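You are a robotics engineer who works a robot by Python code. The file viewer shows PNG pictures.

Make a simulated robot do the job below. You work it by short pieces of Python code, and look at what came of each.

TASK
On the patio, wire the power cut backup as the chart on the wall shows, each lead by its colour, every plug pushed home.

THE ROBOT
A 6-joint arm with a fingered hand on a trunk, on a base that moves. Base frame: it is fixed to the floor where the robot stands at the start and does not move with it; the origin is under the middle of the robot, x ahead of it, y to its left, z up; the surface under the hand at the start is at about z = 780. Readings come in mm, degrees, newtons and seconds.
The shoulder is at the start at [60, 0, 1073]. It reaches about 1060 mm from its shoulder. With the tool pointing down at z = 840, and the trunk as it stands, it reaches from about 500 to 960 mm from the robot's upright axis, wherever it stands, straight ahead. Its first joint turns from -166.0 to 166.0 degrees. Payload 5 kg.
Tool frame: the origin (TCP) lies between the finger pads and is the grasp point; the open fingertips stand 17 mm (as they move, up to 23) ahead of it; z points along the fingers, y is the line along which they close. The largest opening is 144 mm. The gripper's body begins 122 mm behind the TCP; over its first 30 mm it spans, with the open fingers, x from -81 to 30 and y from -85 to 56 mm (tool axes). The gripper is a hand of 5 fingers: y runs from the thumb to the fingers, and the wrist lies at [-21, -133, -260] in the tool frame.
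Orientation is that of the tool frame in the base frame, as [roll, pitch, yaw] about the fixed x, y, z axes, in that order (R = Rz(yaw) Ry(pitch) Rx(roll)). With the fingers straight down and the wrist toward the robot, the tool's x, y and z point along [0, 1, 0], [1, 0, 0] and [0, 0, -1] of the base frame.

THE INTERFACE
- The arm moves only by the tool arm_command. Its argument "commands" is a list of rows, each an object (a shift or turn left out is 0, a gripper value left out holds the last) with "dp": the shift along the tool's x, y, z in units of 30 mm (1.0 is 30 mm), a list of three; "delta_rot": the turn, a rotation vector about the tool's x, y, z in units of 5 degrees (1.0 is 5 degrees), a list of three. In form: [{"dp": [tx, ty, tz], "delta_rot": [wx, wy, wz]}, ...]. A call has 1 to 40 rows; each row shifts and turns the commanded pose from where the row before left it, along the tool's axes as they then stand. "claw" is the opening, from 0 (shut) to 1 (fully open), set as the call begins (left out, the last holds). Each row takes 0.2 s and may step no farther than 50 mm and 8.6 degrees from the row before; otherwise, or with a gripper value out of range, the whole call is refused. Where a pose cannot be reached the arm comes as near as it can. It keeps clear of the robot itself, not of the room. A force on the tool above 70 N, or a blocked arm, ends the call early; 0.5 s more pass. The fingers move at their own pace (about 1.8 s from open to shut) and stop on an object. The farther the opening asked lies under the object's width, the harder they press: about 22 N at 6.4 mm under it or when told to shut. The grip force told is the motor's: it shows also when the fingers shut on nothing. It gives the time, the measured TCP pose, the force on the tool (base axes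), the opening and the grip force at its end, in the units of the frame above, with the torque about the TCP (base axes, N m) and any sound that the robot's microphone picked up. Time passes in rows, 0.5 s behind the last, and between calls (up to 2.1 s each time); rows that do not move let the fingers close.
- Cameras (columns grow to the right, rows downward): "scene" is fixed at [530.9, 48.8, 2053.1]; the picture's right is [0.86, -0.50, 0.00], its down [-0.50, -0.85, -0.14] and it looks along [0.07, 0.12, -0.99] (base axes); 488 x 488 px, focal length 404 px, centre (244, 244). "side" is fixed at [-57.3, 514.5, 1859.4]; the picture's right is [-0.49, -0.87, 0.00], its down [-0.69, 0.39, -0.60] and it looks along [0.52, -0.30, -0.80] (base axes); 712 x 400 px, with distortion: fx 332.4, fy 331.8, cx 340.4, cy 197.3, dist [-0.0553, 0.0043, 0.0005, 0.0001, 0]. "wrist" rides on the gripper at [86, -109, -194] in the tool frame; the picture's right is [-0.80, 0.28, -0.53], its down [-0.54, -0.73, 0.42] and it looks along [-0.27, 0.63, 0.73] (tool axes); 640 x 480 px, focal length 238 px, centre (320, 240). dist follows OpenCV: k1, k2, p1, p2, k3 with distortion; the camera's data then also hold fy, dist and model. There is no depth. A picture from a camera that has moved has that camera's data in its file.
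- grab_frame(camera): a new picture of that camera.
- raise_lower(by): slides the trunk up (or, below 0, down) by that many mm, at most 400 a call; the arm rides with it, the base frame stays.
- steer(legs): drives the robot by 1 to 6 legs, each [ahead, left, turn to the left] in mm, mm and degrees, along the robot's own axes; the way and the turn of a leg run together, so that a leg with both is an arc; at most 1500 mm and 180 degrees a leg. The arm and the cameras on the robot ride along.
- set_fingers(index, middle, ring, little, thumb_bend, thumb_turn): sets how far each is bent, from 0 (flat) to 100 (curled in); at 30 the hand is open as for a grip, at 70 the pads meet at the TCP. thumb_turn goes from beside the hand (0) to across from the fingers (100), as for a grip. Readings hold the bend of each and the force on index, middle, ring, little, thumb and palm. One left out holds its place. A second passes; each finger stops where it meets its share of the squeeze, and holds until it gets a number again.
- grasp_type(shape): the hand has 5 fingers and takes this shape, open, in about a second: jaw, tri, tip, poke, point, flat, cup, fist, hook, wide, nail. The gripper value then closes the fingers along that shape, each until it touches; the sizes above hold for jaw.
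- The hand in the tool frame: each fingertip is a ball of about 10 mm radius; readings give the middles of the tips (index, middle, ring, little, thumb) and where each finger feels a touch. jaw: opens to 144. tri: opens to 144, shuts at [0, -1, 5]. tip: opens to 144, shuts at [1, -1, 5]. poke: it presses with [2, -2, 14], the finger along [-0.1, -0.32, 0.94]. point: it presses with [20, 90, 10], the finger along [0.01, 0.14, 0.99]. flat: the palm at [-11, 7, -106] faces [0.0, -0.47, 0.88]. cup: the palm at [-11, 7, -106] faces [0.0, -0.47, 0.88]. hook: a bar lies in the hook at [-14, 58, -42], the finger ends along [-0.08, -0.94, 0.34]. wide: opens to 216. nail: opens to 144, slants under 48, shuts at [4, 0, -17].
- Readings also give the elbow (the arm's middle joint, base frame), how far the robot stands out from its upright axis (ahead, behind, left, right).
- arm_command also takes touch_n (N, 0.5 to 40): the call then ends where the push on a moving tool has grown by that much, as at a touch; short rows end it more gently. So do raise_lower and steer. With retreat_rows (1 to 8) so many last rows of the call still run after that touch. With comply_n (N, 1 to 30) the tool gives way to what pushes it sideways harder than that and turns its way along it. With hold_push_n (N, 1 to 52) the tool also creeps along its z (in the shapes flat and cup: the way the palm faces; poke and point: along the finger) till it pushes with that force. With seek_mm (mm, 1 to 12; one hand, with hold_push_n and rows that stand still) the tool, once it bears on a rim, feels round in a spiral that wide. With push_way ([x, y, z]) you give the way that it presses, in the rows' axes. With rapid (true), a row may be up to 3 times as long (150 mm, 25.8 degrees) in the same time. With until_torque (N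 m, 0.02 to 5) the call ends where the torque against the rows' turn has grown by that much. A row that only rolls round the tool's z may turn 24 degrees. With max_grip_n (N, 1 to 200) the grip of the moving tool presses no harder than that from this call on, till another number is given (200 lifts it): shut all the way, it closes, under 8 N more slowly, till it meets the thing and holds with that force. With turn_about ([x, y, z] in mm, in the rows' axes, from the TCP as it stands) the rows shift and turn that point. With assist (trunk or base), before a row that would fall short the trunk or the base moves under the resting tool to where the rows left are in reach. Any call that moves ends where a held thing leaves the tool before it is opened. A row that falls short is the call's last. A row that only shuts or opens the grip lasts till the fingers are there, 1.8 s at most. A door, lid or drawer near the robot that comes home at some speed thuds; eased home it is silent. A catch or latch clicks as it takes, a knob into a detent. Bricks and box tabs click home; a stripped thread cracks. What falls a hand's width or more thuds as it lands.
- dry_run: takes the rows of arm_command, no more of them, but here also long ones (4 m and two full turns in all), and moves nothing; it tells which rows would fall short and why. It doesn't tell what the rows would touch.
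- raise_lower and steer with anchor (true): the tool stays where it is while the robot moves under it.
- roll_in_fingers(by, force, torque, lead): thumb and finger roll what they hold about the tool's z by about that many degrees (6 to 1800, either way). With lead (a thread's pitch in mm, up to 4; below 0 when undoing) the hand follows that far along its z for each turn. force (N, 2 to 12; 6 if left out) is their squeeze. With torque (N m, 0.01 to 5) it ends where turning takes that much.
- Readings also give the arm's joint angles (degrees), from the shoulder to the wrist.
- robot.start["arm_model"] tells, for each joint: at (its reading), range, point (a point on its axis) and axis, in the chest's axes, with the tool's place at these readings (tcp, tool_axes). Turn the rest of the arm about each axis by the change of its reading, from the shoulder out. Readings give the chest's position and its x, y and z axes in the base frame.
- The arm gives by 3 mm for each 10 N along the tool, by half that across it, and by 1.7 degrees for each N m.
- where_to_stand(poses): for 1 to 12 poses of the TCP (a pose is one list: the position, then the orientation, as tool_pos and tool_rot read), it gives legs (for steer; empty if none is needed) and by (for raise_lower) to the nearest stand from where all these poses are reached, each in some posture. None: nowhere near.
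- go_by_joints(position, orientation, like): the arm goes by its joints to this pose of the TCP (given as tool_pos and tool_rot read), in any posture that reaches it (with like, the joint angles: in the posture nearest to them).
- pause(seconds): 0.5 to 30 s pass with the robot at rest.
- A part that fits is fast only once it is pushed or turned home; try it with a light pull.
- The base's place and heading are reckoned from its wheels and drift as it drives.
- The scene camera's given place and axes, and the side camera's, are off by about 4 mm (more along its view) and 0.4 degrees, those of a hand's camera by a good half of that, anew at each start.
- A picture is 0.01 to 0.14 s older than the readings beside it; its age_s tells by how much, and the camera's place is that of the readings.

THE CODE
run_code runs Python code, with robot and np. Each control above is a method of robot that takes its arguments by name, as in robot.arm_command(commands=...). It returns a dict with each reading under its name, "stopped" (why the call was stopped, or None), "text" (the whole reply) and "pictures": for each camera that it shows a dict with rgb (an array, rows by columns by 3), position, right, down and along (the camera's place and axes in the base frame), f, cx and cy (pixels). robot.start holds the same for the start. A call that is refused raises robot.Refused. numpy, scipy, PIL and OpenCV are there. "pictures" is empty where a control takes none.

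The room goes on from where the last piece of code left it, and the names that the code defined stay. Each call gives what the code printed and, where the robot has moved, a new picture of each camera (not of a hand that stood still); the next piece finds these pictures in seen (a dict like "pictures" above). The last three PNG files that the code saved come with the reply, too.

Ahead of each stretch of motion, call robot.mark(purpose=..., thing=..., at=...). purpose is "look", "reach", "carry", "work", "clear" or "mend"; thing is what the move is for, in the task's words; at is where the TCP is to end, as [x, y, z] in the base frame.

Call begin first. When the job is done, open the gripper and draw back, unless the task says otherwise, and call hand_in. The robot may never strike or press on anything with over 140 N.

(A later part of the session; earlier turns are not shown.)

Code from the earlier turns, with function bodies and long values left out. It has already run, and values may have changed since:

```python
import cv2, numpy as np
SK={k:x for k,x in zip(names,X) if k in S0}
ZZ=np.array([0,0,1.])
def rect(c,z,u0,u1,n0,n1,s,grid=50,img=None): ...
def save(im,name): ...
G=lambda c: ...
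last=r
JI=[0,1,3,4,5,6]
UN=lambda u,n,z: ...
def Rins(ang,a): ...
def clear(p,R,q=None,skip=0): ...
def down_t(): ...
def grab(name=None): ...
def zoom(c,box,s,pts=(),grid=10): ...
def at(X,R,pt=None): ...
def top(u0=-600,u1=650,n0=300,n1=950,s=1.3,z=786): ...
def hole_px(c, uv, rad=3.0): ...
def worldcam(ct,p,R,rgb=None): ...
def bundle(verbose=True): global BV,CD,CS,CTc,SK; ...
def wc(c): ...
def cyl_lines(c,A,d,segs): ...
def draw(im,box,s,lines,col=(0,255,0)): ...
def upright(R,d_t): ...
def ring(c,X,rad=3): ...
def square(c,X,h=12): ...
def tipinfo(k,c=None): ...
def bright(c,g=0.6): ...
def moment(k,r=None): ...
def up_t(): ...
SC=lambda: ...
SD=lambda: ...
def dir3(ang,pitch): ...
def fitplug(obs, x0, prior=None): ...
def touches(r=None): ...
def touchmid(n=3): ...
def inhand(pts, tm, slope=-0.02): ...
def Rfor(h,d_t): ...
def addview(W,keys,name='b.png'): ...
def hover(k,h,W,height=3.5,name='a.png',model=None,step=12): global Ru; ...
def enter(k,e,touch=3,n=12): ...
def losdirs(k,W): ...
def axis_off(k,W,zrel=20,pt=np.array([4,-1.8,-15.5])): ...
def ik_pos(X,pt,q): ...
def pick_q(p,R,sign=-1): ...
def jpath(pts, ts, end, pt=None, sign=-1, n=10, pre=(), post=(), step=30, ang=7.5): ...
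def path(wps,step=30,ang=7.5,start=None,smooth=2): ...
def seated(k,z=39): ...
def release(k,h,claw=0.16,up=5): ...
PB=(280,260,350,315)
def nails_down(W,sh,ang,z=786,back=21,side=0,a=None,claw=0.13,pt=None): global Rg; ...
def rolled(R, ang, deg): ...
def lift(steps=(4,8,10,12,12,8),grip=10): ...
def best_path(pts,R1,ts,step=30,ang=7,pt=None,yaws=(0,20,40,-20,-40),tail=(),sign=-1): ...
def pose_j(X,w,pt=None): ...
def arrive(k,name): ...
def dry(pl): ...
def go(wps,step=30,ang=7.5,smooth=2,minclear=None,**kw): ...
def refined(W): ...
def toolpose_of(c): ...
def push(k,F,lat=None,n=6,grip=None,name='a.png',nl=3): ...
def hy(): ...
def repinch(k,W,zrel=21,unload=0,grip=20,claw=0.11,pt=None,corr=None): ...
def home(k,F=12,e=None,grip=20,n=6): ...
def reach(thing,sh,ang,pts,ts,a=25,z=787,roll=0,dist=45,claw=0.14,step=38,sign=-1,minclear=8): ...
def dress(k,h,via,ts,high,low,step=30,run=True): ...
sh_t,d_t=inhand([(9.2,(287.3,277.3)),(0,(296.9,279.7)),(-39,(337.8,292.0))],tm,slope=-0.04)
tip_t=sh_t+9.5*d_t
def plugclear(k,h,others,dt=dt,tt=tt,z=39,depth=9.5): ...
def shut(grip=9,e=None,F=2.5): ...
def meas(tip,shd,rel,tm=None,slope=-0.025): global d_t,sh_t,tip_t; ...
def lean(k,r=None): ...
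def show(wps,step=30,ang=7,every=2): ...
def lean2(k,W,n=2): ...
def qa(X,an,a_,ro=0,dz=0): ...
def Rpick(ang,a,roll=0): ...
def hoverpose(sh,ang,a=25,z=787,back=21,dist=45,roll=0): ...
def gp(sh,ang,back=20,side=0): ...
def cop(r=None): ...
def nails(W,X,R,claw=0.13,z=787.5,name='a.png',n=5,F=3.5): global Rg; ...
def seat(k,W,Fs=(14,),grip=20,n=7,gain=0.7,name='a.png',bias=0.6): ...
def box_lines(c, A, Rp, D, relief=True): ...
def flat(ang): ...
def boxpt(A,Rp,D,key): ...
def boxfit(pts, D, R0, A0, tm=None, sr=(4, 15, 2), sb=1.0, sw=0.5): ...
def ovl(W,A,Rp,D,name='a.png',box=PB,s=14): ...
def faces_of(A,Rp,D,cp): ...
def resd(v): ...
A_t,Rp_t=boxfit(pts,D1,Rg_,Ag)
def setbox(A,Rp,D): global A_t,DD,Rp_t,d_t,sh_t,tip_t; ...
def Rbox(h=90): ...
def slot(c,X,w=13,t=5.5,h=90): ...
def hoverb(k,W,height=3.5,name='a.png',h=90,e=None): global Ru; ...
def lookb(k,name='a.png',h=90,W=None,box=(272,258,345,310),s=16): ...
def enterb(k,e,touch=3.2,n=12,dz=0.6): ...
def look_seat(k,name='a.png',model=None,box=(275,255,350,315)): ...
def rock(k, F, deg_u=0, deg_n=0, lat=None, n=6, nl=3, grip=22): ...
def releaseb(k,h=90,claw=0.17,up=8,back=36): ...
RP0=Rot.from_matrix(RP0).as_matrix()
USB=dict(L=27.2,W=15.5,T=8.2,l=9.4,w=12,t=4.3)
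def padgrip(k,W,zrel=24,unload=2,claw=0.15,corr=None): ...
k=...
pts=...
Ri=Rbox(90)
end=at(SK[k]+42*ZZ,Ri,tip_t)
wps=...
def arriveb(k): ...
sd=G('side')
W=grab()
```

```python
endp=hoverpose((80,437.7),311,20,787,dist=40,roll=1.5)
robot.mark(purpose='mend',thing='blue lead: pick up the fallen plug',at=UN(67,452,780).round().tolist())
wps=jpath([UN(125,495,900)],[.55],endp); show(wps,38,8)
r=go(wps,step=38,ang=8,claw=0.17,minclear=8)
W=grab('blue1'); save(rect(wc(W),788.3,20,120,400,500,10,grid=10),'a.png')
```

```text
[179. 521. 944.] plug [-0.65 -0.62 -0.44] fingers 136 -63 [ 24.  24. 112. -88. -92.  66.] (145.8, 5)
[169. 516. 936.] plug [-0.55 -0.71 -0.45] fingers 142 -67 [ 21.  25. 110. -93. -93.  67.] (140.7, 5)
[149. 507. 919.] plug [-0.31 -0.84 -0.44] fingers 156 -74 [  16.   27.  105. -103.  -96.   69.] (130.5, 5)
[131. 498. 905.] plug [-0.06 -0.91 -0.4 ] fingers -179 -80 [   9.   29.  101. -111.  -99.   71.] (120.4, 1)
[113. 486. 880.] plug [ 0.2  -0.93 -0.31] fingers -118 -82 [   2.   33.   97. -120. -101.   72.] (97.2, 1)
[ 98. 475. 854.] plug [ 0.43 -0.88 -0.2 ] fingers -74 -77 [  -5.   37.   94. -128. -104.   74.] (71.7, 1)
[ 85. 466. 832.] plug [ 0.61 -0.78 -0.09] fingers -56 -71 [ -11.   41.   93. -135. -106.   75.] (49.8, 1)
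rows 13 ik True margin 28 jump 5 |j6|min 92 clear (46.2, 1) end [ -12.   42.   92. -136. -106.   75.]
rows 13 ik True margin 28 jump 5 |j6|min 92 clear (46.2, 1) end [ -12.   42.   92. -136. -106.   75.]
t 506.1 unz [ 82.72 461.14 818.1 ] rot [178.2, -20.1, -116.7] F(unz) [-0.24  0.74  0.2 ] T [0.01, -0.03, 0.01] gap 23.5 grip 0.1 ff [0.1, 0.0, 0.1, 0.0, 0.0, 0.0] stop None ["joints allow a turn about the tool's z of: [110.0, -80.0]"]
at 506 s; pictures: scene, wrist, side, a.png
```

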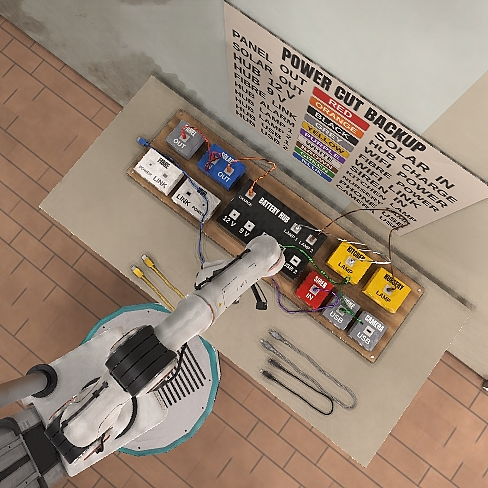

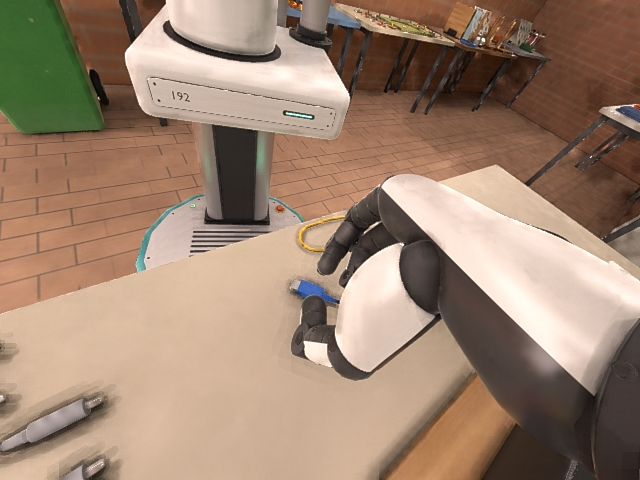

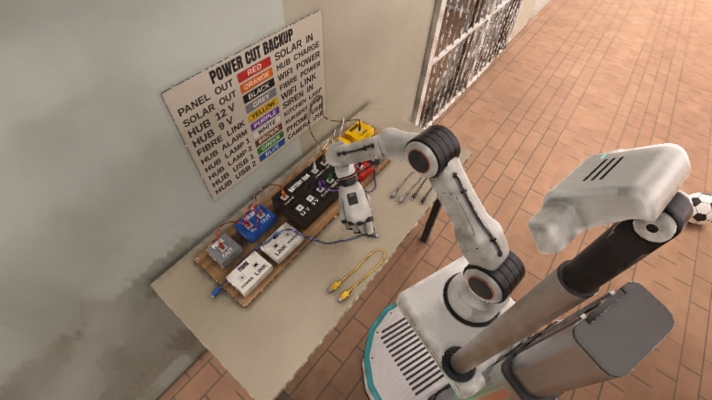

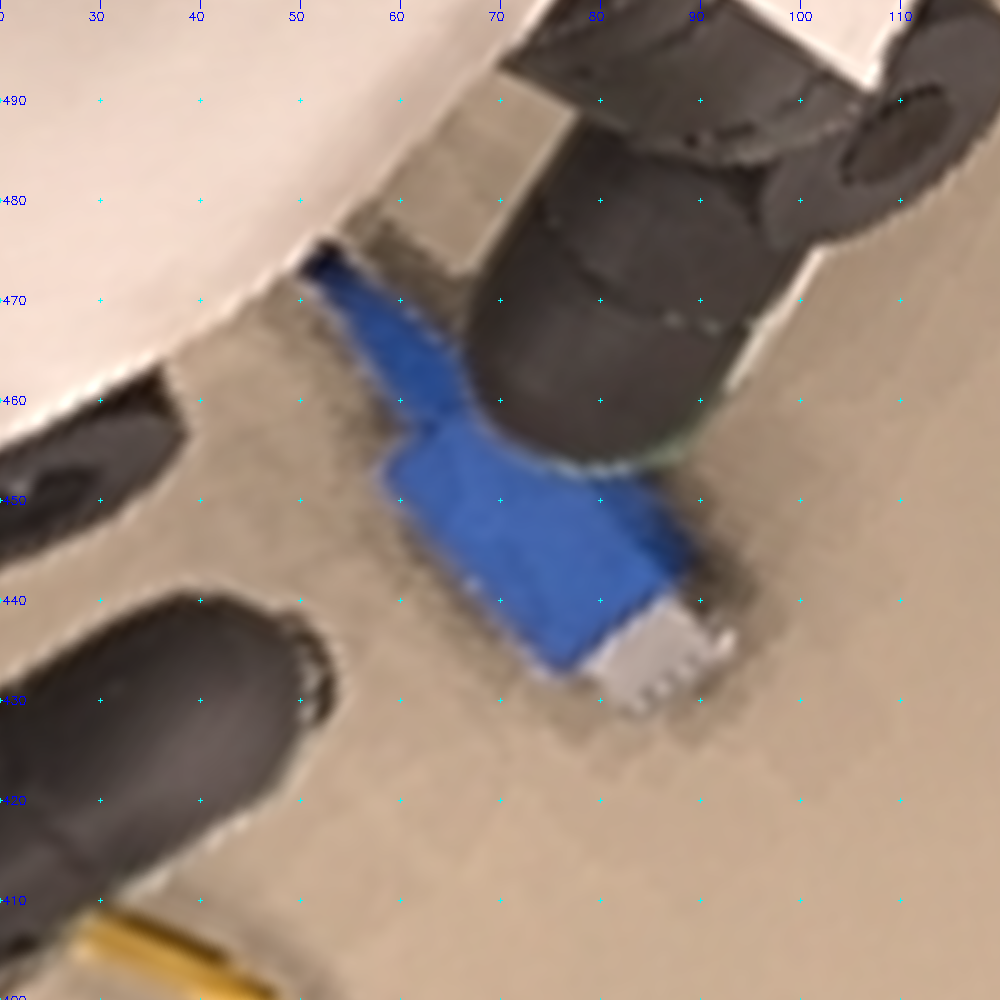

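```python
W=nails(W,gp((81.3,436.8),310,16.5,0),Rpick(310,20,1.5),claw=0.17,name='c.png')
Wg=shut(12,F=3.5)
if min(last['finger forces'][0],last['finger forces'][4])>2 and last['finger_gap']>7:
    robot.mark(purpose='mend',thing='blue lead: lift it free of the board edge',at=UN(-240,600,1375).round().tolist())
    W=lift(grip=14)
```

```text
rows 6 ik True margin 26 jump 2 |j6|min 98 clear (5.7, 1) end [ -13.   44.   95. -138.  -98.   72.]
t 507.7 unz [ 69.62 449.02 780.2 ] rot [178.6, -20.0, -117.8] F(unz) [-0.07 -0.19  0.2 ] T [0.01, 0.0, 0.0] gap 23.5 grip 0.0 ff [0.0, 0.0, 0.0, 0.0, 0.0, 0.0] stop None ["joints allow a turn about the tool's z of: [110.0, -80.0]"]
t 508.9 unz [ 69.47 447.58 774.  ] rot [178.6, -20.0, -117.8] F(unz) [ 0.3  -0.33  3.  ] T [-0.02, -0.02, 0.03] gap 24.2 grip 0.2 ff [0.0, 0.0, 0.1, 0.0, 3.0, 0.0] stop None ['mean force: [0.07, -0.09, 0.11]', 'touch: [-, -, -, -, [-2.2, -18.3, -6.8]]', "joints allow a turn about the tool's z of: [110.0, -80.0]"]
pin [ 69.3  449.87 782.84] cop (array([ 3., -9.,  1.]), array([ 78., 451., 774.]))
t 511.5 unz [ 69.27 448.41 772.7 ] rot [178.7, -19.9, -117.7] F(unz) [0.57 1.71 3.1 ] T [0.0, -0.02, -0.01] gap 12.2 grip 11.9 ff [9.2, 0.0, 0.0, 0.1, 11.8, 0.0] stop None ['mean force: [0.87, -0.06, 3.34]', 'touch: [[4.3, 7.5, -15.9], -, -, -, [2.5, -11.2, -15.1]]', "joints allow a turn about the tool's z of: [110.0, -80.0]"]
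pin [ 68.94 451.4  781.02]
t 513.2 unz [ 67.99 447.09 826.1 ] rot [178.7, -19.9, -117.7] F(unz) [ 0.3  0.2 -1.2] T [-0.01, 0.02, 0.0] gap 11.4 grip 5.8 ff [5.5, 0.1, 0.0, 0.0, 5.3, 0.1] stop None ['touch: [[3.9, 7.9, -15.9], -, -, -, [3.4, -8.6, -16.3]]', "joints allow a turn about the tool's z of: [110.0, -80.0]"]
at 513 s; pictures: scene, wrist, side, c.png, b.png, a.png
```

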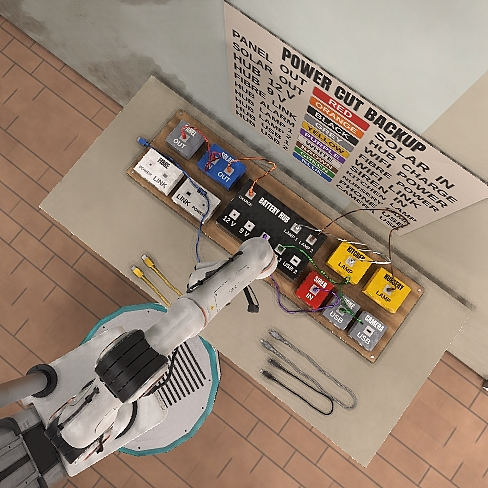

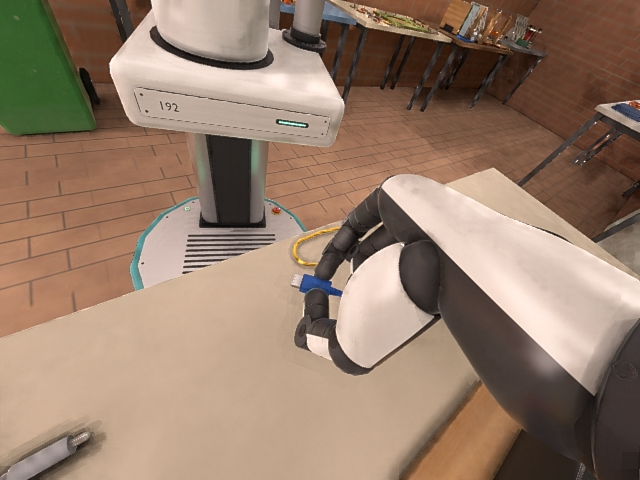

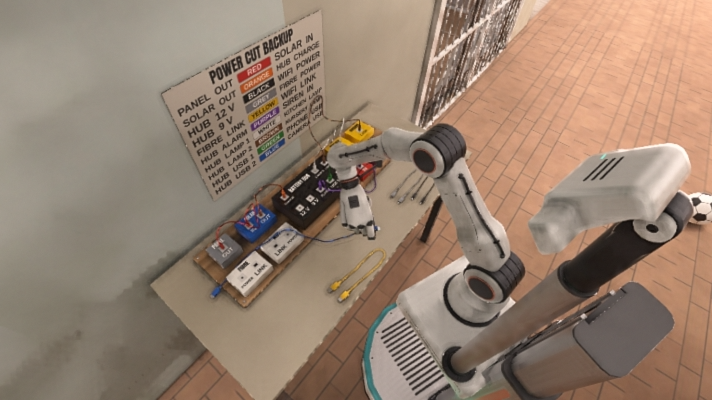

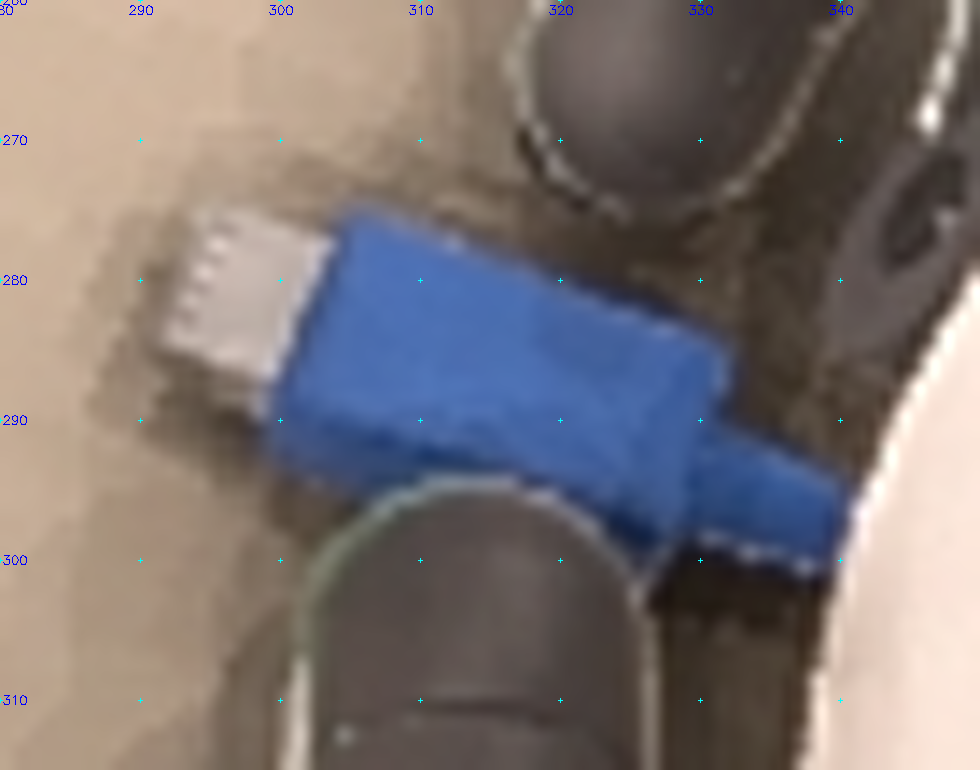

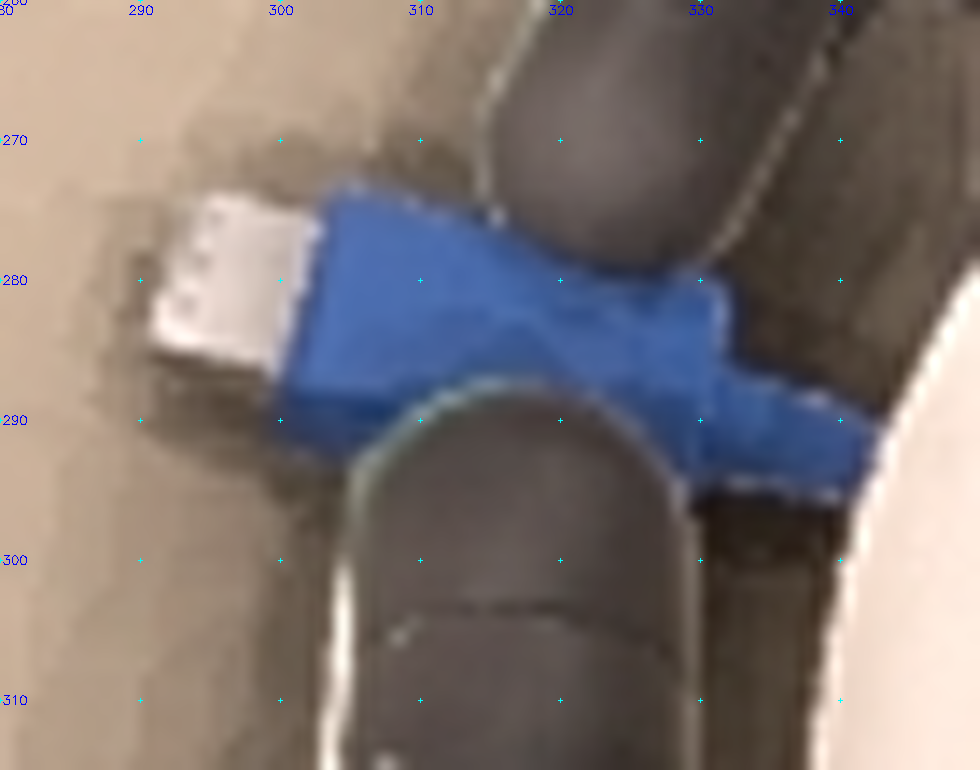

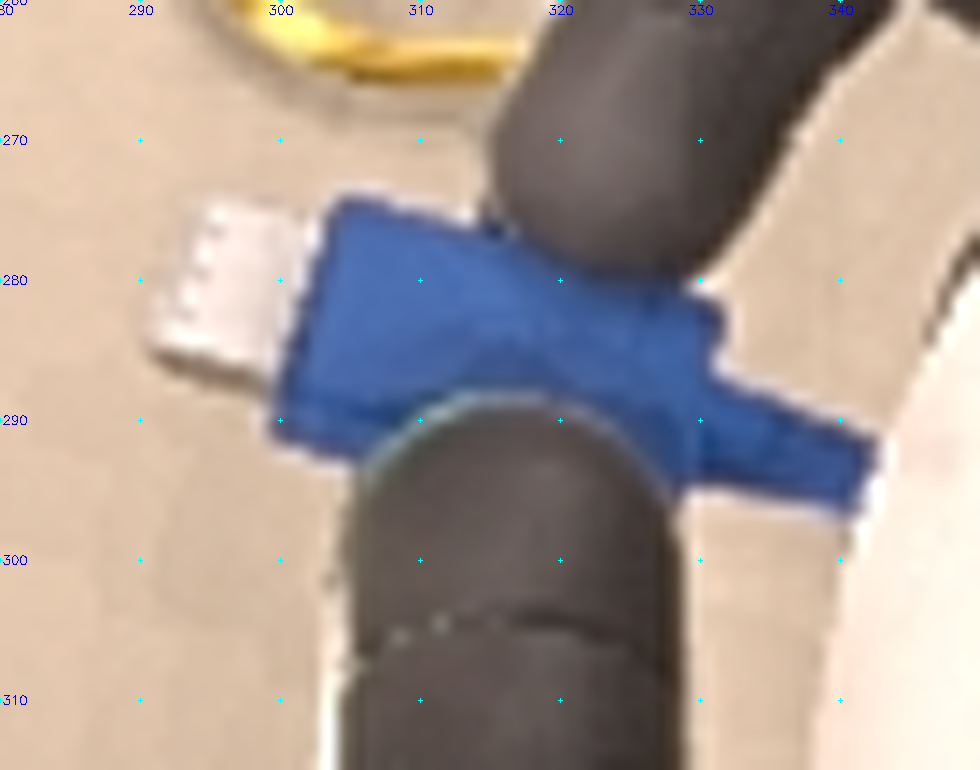

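```python
pts=[(('tip',-1,1),(294.6,274)),(('tip',1,1),(290.3,284.3)),(('front',-1,1),(304,273.6)),(('front',1,1),(299.7,287.7)),(('front',1,-1),(299,291.3)),(('rear',-1,1),(332,281.8)),(('rel',0,0),(342,294))]
setbox(*boxfit(pts,USB,RP0,A_t,sr=(3,6,3),sb=4),USB); ovl(W,A_t,Rp_t,USB)
Ri=Rbox(90)
topp=at(UN(-240,600,1375),Rins(75,25))
wps=jpath([UN(-60,510,950),UN(-200,580,1120),UN(-265,620,1280)],[.25,.6,.88],topp); show(wps,42,7)
```

```text
A [17.29 -1.14 -3.8 ] d [ 0.89 -0.04  0.46] pitch 27.1 w [-0.02 -1.   -0.05] drot [-0.98  4.24  2.17] sig [0.43 0.57 0.97 2.04 2.03 1.17] grip in plug [-17.76   0.11   4.73] 
res [-0.8  -0.89 -0.17 -0.27  0.96  0.29 -0.37 -0.37  0.13  1.48  0.08 -0.72  0.15  0.52  0.22  1.18 -0.33  0.71  0.72]
[ 68. 450. 834.] plug [ 0.67 -0.73 -0.13] fingers -53 -70 [ -13.   39.   96. -136. -104.   75.] (52.7, 1)
[ 60. 454. 841.] plug [ 0.57 -0.8  -0.17] fingers -64 -72 [ -11.   38.   97. -131. -103.   76.] (59.3, 1)
[ 46. 460. 854.] plug [ 0.36 -0.91 -0.23] fingers -92 -75 [  -7.   35.  100. -122. -101.   78.] (71.4, 1)
[ 31. 467. 867.] plug [ 0.12 -0.96 -0.25] fingers -122 -73 [  -3.   33.  103. -114.  -99.   79.] (82.8, 5)
[ 17. 474. 881.] plug [-0.12 -0.96 -0.23] fingers -144 -69 [   0.   31.  107. -105.  -96.   81.] (91.3, 5)
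[  2. 481. 893.] plug [-0.33 -0.92 -0.18] fingers -158 -63 [  3.  29. 112. -97. -94.  82.] (99.4, 5)
[-13. 488. 908.] plug [-0.54 -0.84 -0.09] fingers -169 -57 [  5.  27. 118. -87. -92.  84.] (109.2, 5)
[-30. 496. 922.] plug [-0.71 -0.71  0.02] fingers -177 -50 [  6.  25. 125. -77. -90.  86.] (112.8, 12)
[-48. 504. 939.] plug [-0.82 -0.54  0.15] fingers 176 -44 [  5.  21. 132. -67. -87.  88.] (116.9, 12)
[-67. 513. 958.] plug [-0.89 -0.36  0.29] fingers 168 -38 [  3.  17. 139. -54. -84.  90.] (124.1, 12)
[-86. 523. 982.] plug [-0.89 -0.16  0.42] fingers 161 -32 [ -2.  12. 147. -39. -81.  93.] (135.3, 12)
[-109.  534. 1009.] plug [-0.83  0.03  0.56] fingers 154 -25 [-11.   6. 152. -22. -77.  96.] (148.2, 12)
[-133.  547. 1039.] plug [-0.7   0.18  0.69] fingers 148 -17 [-23.   2. 155.  -3. -72. 100.] (160.1, 12)
[-156.  558. 1067.] plug [-0.52  0.29  0.8 ] fingers 143 -9 [-34.  -1. 154.  14. -68. 103.] (170.5, 12)
[-176.  568. 1091.] plug [-0.32  0.37  0.87] fingers 139 -2 [-43.  -2. 152.  30. -64. 106.] (183.7, 12)
[-195.  577. 1114.] plug [-0.08  0.44  0.89] fingers 133 5 [-51.  -3. 149.  44. -60. 108.] (203.9, 12)
[-207.  584. 1137.] plug [0.15 0.49 0.86] fingers 127 11 [-57.  -4. 145.  57. -57. 111.] (221.6, 12)
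[-216.  590. 1159.] plug [0.38 0.51 0.77] fingers 119 15 [-61.  -5. 140.  69. -54. 113.] (240.9, 12)
[-224.  595. 1179.] plug [0.57 0.52 0.64] fingers 111 18 [-64.  -5. 135.  80. -52. 115.] (263.4, 12)
[-232.  600. 1198.] plug [0.73 0.51 0.46] fingers 103 18 [-66.  -6. 130.  90. -49. 117.] (289.5, 12)
[-239.  604. 1216.] plug [0.84 0.48 0.25] fingers 95 17 [-67.  -6. 125. 100. -47. 119.] (314.0, 0)
[-246.  609. 1234.] plug [0.9  0.43 0.02] fingers 88 14 [-67.  -6. 119. 109. -45. 120.] (310.7, 0)
[-254.  613. 1252.] plug [ 0.9   0.37 -0.21] fingers 82 9 [-67.  -6. 114. 118. -42. 122.] (307.3, 0)
[-261.  617. 1269.] plug [ 0.85  0.31 -0.44] fingers 77 4 [-66.  -6. 109. 128. -40. 124.] (303.6, 0)
[-263.  618. 1288.] plug [ 0.74  0.24 -0.62] fingers 74 -2 [-64.  -7. 106. 137. -38. 125.] (302.9, 0)
[-257.  613. 1312.] plug [ 0.59  0.17 -0.79] fingers 72 -9 [-62.  -9. 103. 146. -36. 127.] (304.9, 11)
[-250.  608. 1336.] plug [ 0.39  0.11 -0.91] fingers 72 -15 [-59. -11. 102. 155. -34. 129.] (306.0, 11)
[-244.  603. 1362.] plug [ 0.17  0.05 -0.98] fingers 74 -22 [-56. -13. 100. 165. -31. 131.] (307.0, 11)
[-240.  600. 1375.] plug [ 0.05  0.02 -1.  ] fingers 75 -25 [-54. -15. 100. 170. -30. 132.] (307.6, 11)
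rows 56 ik True margin -8 jump 9 |j6|min 30 clear (52.7, 1) end [-54. -15. 100. 170. -30. 132.]
at 513 s; pictures: a.png
```

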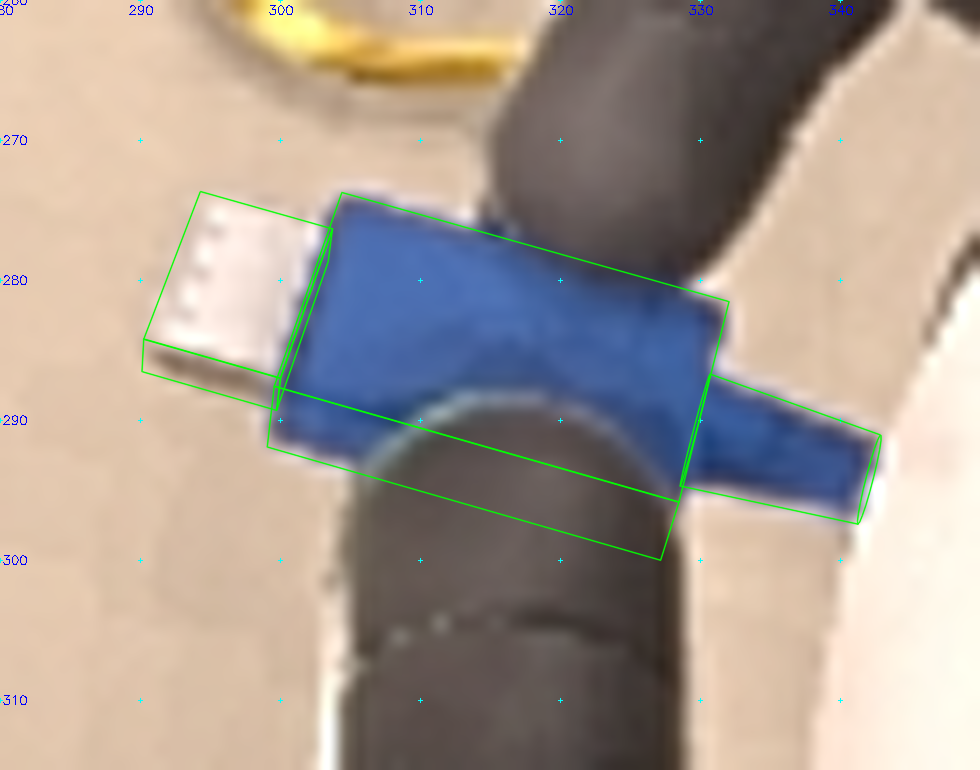

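```python
end=at(SK[k]+42*ZZ,Ri,tip_t)
vias=[UN(-60,510,960),UN(-190,570,1150),UN(-250,600,1330),UN(-200,570,1430),UN(-30,490,1420),UN(130,470,1290),UN(300,500,1140),UN(450,580,1020)]
wps=jpath(vias,[.08,.2,.32,.42,.55,.68,.8,.92],at(UN(492,660,960),Ri),post=[end]); show(wps,42,7)
```

```text
[ 68. 450. 834.] plug [ 0.67 -0.73 -0.13] fingers -53 -70 [ -13.   39.   96. -136. -104.   75.] (52.7, 1)
[ 38. 464. 864.] plug [ 0.71 -0.68 -0.19] fingers -44 -74 [ -17.   34.   97. -134. -104.   74.] (82.8, 0)
[-19. 491. 920.] plug [ 0.77 -0.56 -0.3 ] fingers -12 -80 [ -23.   27.   97. -132. -104.   73.] (136.8, 5)
[-72. 516. 978.] plug [ 0.8  -0.43 -0.42] fingers 46 -80 [ -29.   21.   94. -130. -104.   71.] (164.4, 5)
[-115.  535. 1040.] plug [ 0.8  -0.3  -0.52] fingers 82 -75 [ -32.   16.   91. -128. -105.   70.] (215.1, 5)
[-160.  556. 1106.] plug [ 0.77 -0.16 -0.62] fingers 99 -66 [ -35.   13.   86. -125. -105.   68.] (276.2, 1)
[-199.  574. 1176.] plug [ 0.72 -0.02 -0.69] fingers 108 -57 [ -37.   11.   79. -122. -106.   66.] (308.2, 18)
[-225.  587. 1254.] plug [ 0.66  0.13 -0.74] fingers 113 -48 [ -38.   10.   72. -119. -106.   64.] (299.1, 5)
[-242.  596. 1331.] plug [ 0.58  0.27 -0.77] fingers 117 -38 [ -38.    9.   64. -116. -106.   61.] (294.7, 5)
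[-213.  578. 1403.] plug [ 0.52  0.36 -0.77] fingers 117 -30 [ -33.    3.   64. -112. -107.   58.] (317.1, 5)
[-153.  548. 1427.] plug [ 0.52  0.35 -0.78] fingers 114 -27 [ -26.   -5.   71. -108. -107.   56.] (351.2, 5)
[ -82.  514. 1423.] plug [ 0.53  0.29 -0.8 ] fingers 107 -26 [ -15.  -14.   81. -105. -108.   53.] (389.1, 5)
[ -10.  488. 1403.] plug [ 0.54  0.2  -0.82] fingers 100 -26 [  -3.  -21.   90. -101. -108.   51.] (421.1, 5)
[  54.  479. 1352.] plug [ 0.49  0.07 -0.87] fingers 94 -29 [   8.  -22.   98.  -98. -109.   49.] (433.1, 5)
[ 118.  472. 1299.] plug [ 0.41 -0.06 -0.91] fingers 89 -33 [  18.  -20.  104.  -95. -109.   47.] (444.1, 5)
[ 181.  479. 1245.] plug [ 0.28 -0.15 -0.95] fingers 89 -37 [  26.  -12.  106.  -92. -110.   44.] (407.9, 0)
[ 243.  490. 1190.] plug [ 0.14 -0.21 -0.97] fingers 90 -40 [  31.   -2.  104.  -90. -110.   43.] (365.3, 0)
[ 306.  505. 1136.] plug [ 0.02 -0.23 -0.97] fingers 92 -41 [  35.   10.   99.  -87. -110.   41.] (313.3, 0)
[ 366.  535. 1087.] plug [-0.04 -0.21 -0.98] fingers 93 -39 [  37.   24.   90.  -84. -111.   39.] (254.4, 1)
[ 423.  566. 1042.] plug [-0.07 -0.17 -0.98] fingers 93 -37 [  38.   37.   78.  -82. -111.   37.] (201.5, 0)
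[468. 614. 994.] plug [-0.05 -0.09 -1.  ] fingers 93 -32 [  37.   51.   63.  -78. -112.   34.] (145.7, 0)
[491. 665. 938.] plug [-0. -0. -1.] fingers 93 -27 [  35.   65.   47.  -76. -111.   31.] (88.6, 2)
[493. 677. 895.] plug [-0. -0. -1.] fingers 93 -27 [  35.   71.   42.  -76. -110.   30.] (56.5, 2)
rows 44 ik True margin 28 jump 9 |j6|min 104 clear (52.7, 1) end [  35.   71.   42.  -76. -110.   30.]
at 513 s; pictures: none, as the robot has not moved
```

```python
vias=[UN(-60,510,960),UN(-200,575,1150),UN(-270,615,1320),UN(-220,580,1415),UN(-30,490,1405),UN(130,470,1285),UN(300,500,1140),UN(450,580,1020)]
TS=[.08,.2,.32,.42,.55,.68,.8,.92]
wps=jpath(vias,TS,at(UN(492,660,960),Ri),post=[end])
r=go(wps[:40],step=38,ang=7,minclear=8)
sd=G('side'); save(zoom(sd,(170,130,400,330),5),'b.png'); save(top(),'c.png'); W=grab(); save(zoom(bright(W,.85),PB,14),'a.png')
```

```text
rows 22 ik True margin 28 jump 4 |j6|min 104 clear (52.7, 1) end [ -33.    4.   62. -110. -107.   57.]
t 518.0 unz [-220.83  586.81 1413.3 ] rot [-129.0, 41.1, -67.1] F(unz) [ 0.   0.  -0.8] T [0.05, -0.01, 0.05] gap 11.1 grip 6.4 ff [5.5, 0.0, 0.0, 0.0, 4.8, 0.0] stop None ['touch: [[2.9, 7.4, -15.0], -, -, -, [4.3, -8.1, -14.8]]', "joints allow a turn about the tool's z of: [130.0, -70.0]"]
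at 521 s; pictures: scene, wrist, side, b.png, c.png, a.png
```

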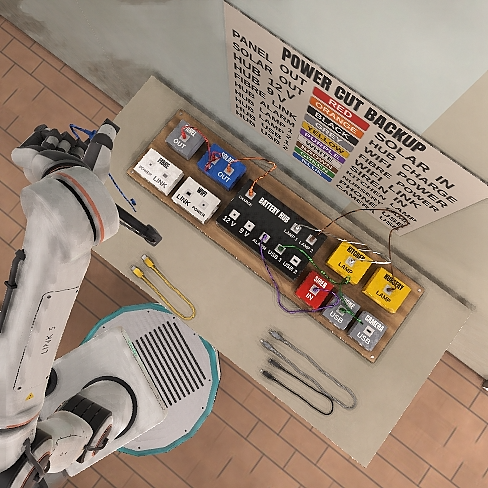

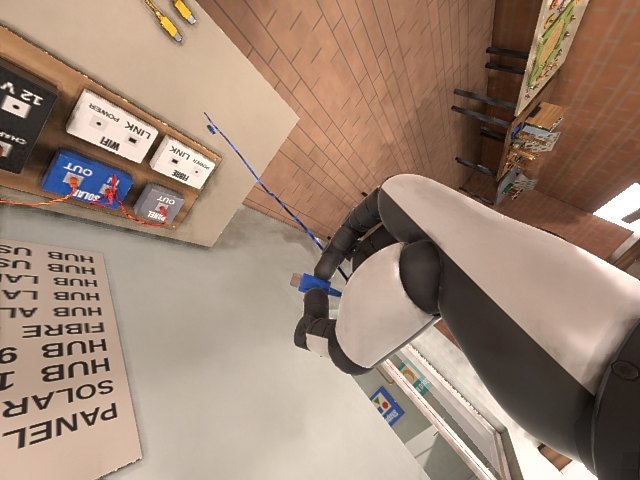

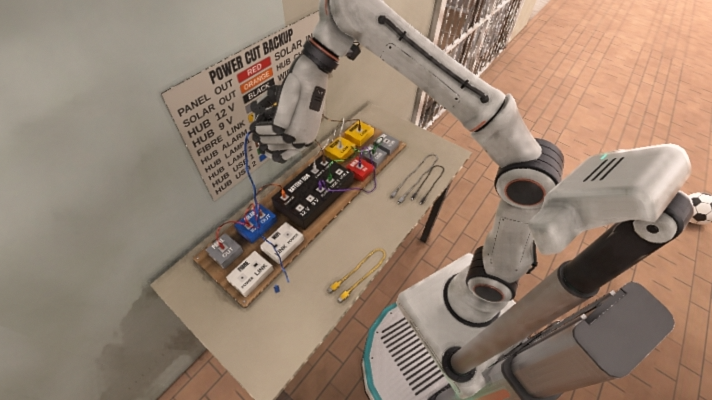

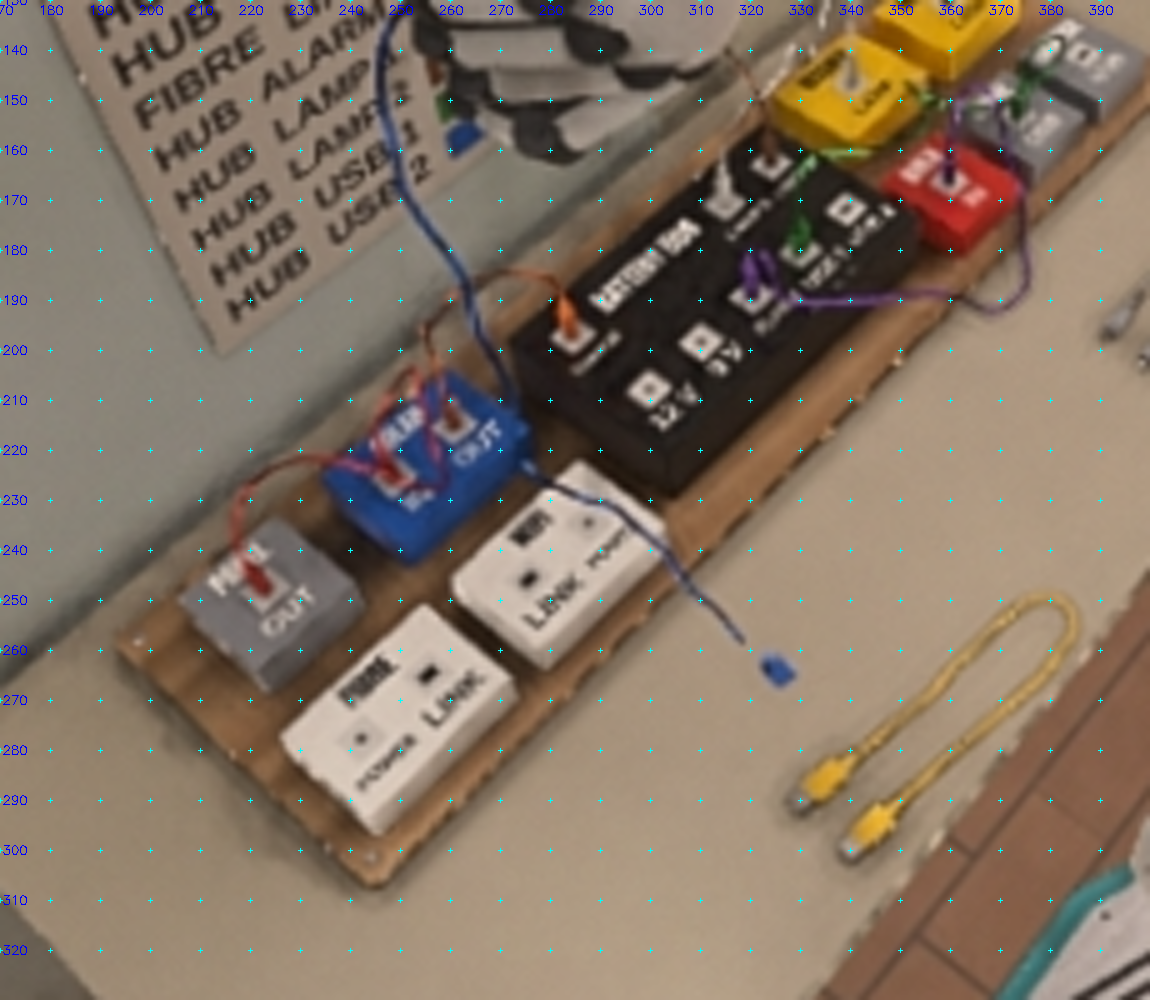

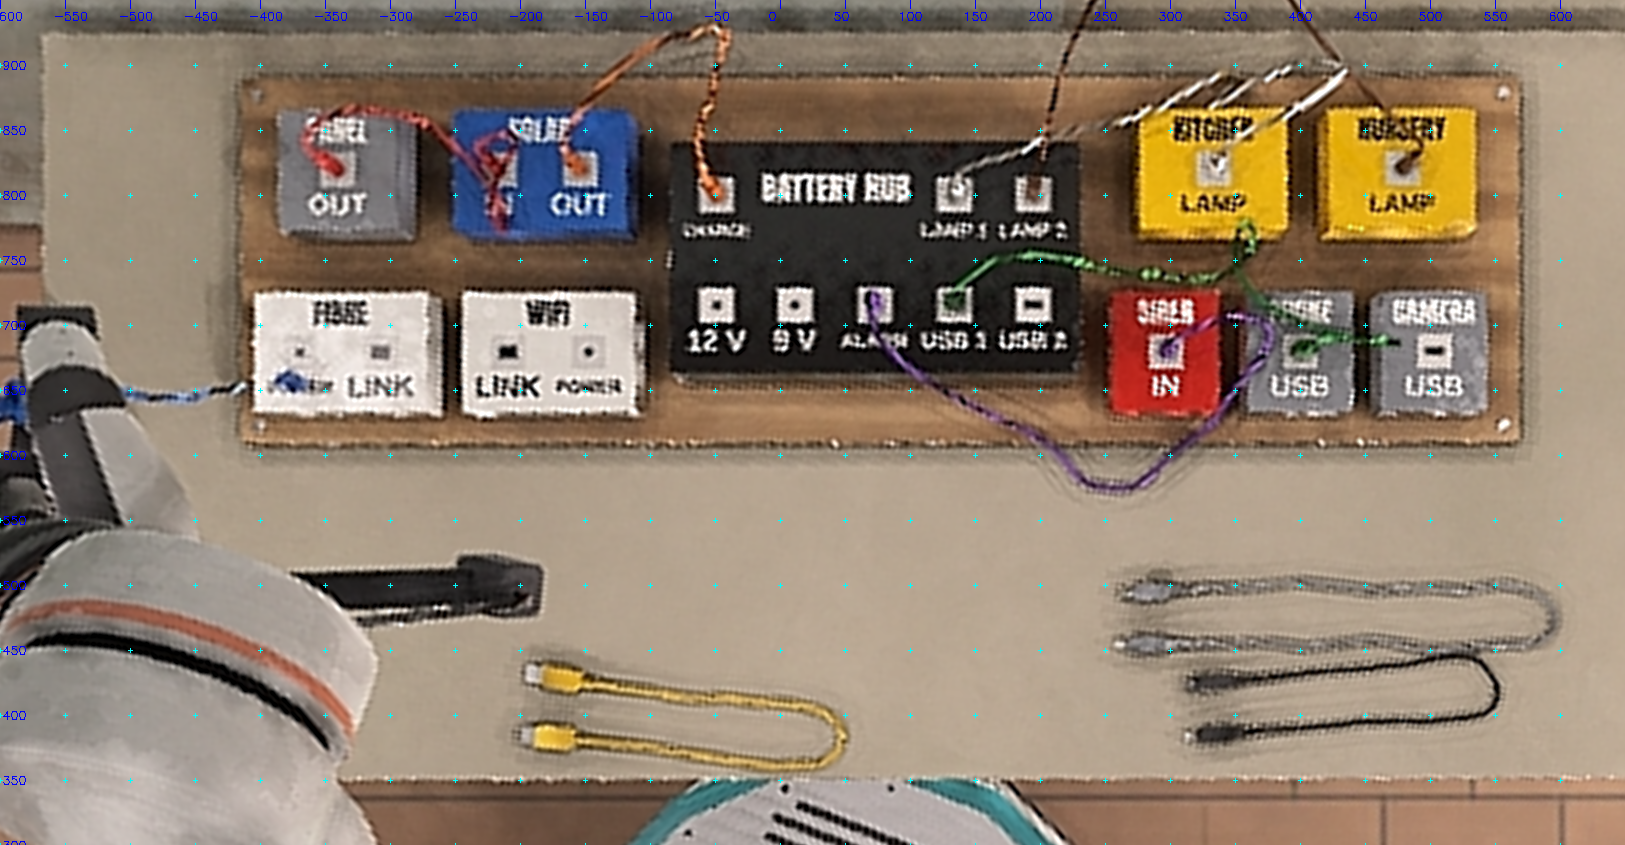

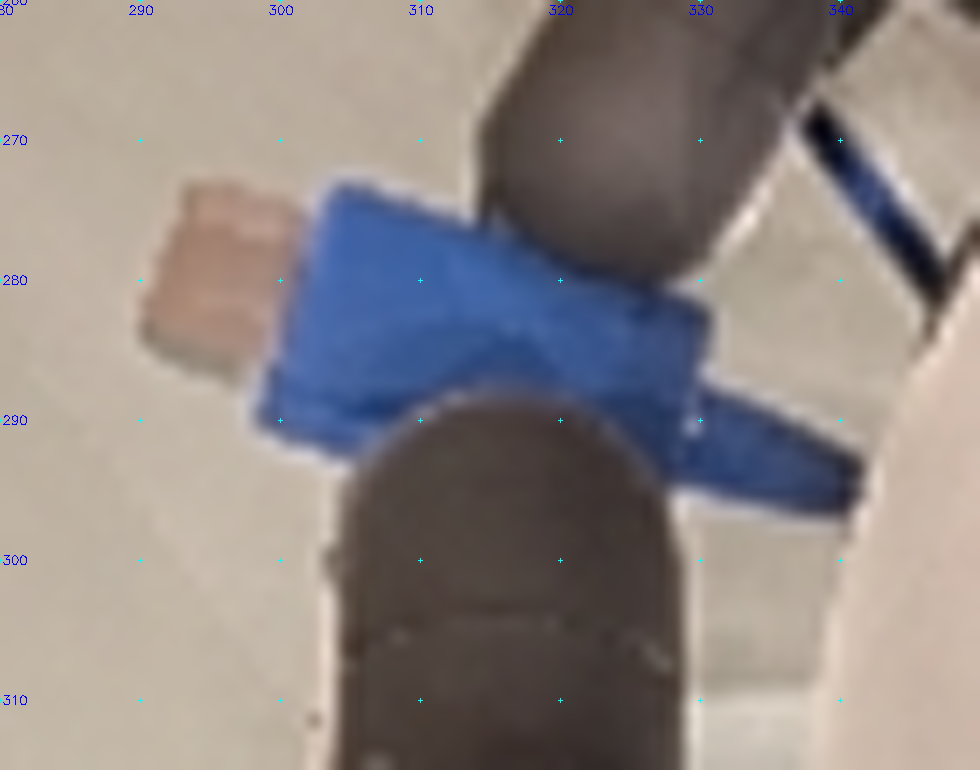

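```python
ims=[]
for i in range(8):
    sd=G('side'); ims.append(zoom(sd,(240,220,350,320),3,grid=0))
save(np.vstack([np.hstack(ims[:4]),np.hstack(ims[4:])]),'a.png')
```

```text
at 523 s; pictures: a.png
```

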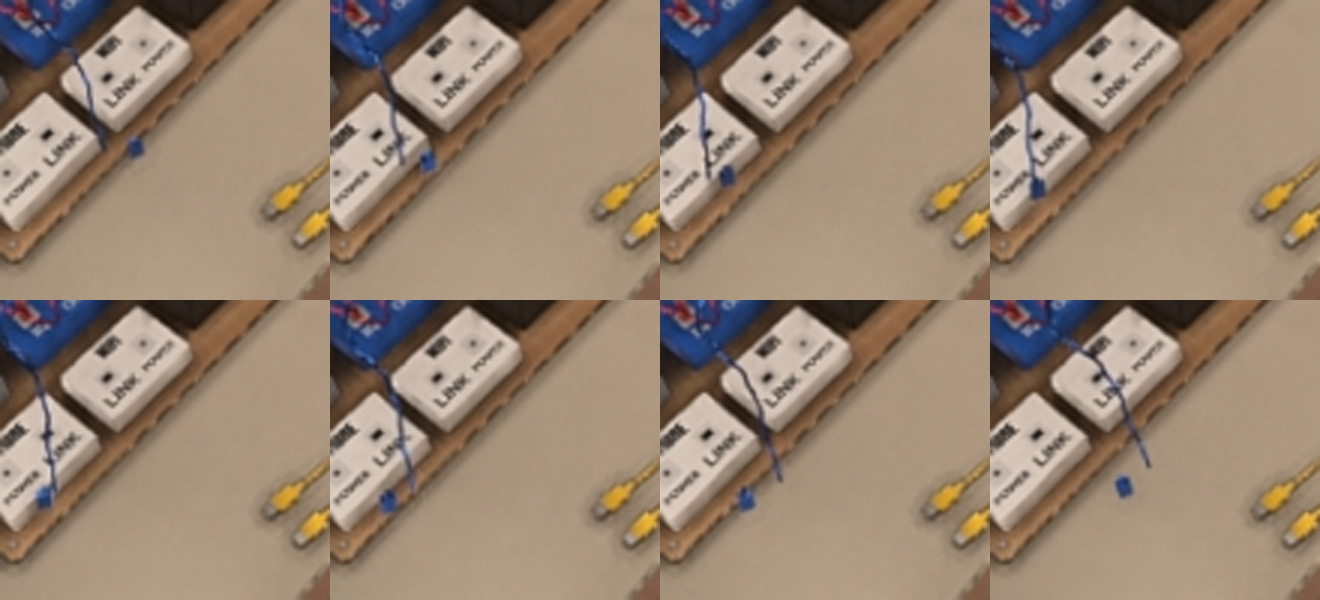

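```python
robot.mark(purpose='carry',thing='blue plug to CAMERA USB',at=(SK[k]+25*ZZ).round().tolist())
vias=[UN(-100,530,1385),UN(-15,520,1295),UN(150,505,1170),UN(350,505,1060),UN(520,525,985),UN(535,605,970)]
wps=jpath(vias,[.15,.3,.48,.68,.85,.94],at(UN(494,662,955),Ri),post=[end]); show(wps,36,7,4)
r=go(wps,step=36,ang=7,minclear=8); W=arriveb(k)
```

```text
[-216.  581. 1418.] plug [ 0.49  0.39 -0.78] fingers 119 -28 [ -33.    4.   61. -109. -108.   57.] (313.9, 5)
[-123.  540. 1391.] plug [ 0.51  0.27 -0.82] fingers 113 -30 [ -21.   -8.   78. -105. -109.   54.] (357.2, 5)
[ -19.  521. 1301.] plug [ 0.45  0.04 -0.89] fingers 108 -37 [  -4.  -12.   95.  -99. -109.   50.] (379.4, 5)
[  90.  510. 1216.] plug [ 0.3  -0.18 -0.94] fingers 102 -42 [  12.   -8.  104.  -95. -110.   47.] (367.6, 1)
[ 210.  505. 1137.] plug [ 0.08 -0.3  -0.95] fingers 99 -45 [  26.    4.  105.  -91. -110.   44.] (312.1, 1)
[ 332.  505. 1070.] plug [-0.09 -0.3  -0.95] fingers 96 -44 [  37.   20.   97.  -87. -111.   41.] (261.5, 1)
[ 457.  518. 1013.] plug [-0.14 -0.21 -0.97] fingers 90 -39 [  43.   38.   80.  -83. -111.   38.] (208.0, 1)
[529. 596. 971.] plug [-0.03 -0.06 -1.  ] fingers 88 -31 [  41.   58.   55.  -78. -112.   34.] (138.9, 1)
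[493. 675. 905.] plug [-0. -0. -1.] fingers 93 -27 [  35.   70.   43.  -76. -110.   30.] (63.1, 2)
rows 33 ik True margin 40 jump 7 |j6|min 108 clear (56.5, 2) end [  35.   71.   42.  -76. -110.   30.]
rows 33 ik True margin 40 jump 7 |j6|min 108 clear (56.5, 2) end [  35.   71.   42.  -76. -110.   30.]
t 532.0 unz [490.24 681.65 889.9 ] rot [175.1, 62.8, -161.1] F(unz) [-0.28  0.11 -0.4 ] T [-0.01, 0.01, 0.04] gap 11.0 grip 6.2 ff [6.1, 0.1, 0.0, 0.0, 5.8, 0.0] stop None ['touch: [[1.5, 7.8, -9.7], -, -, -, [3.4, -9.2, -14.8]]', "joints allow a turn about the tool's z of: [210.0, -130.0]"]
at 532 s; pictures: scene, wrist, side, a.png, c.png, b.png
```

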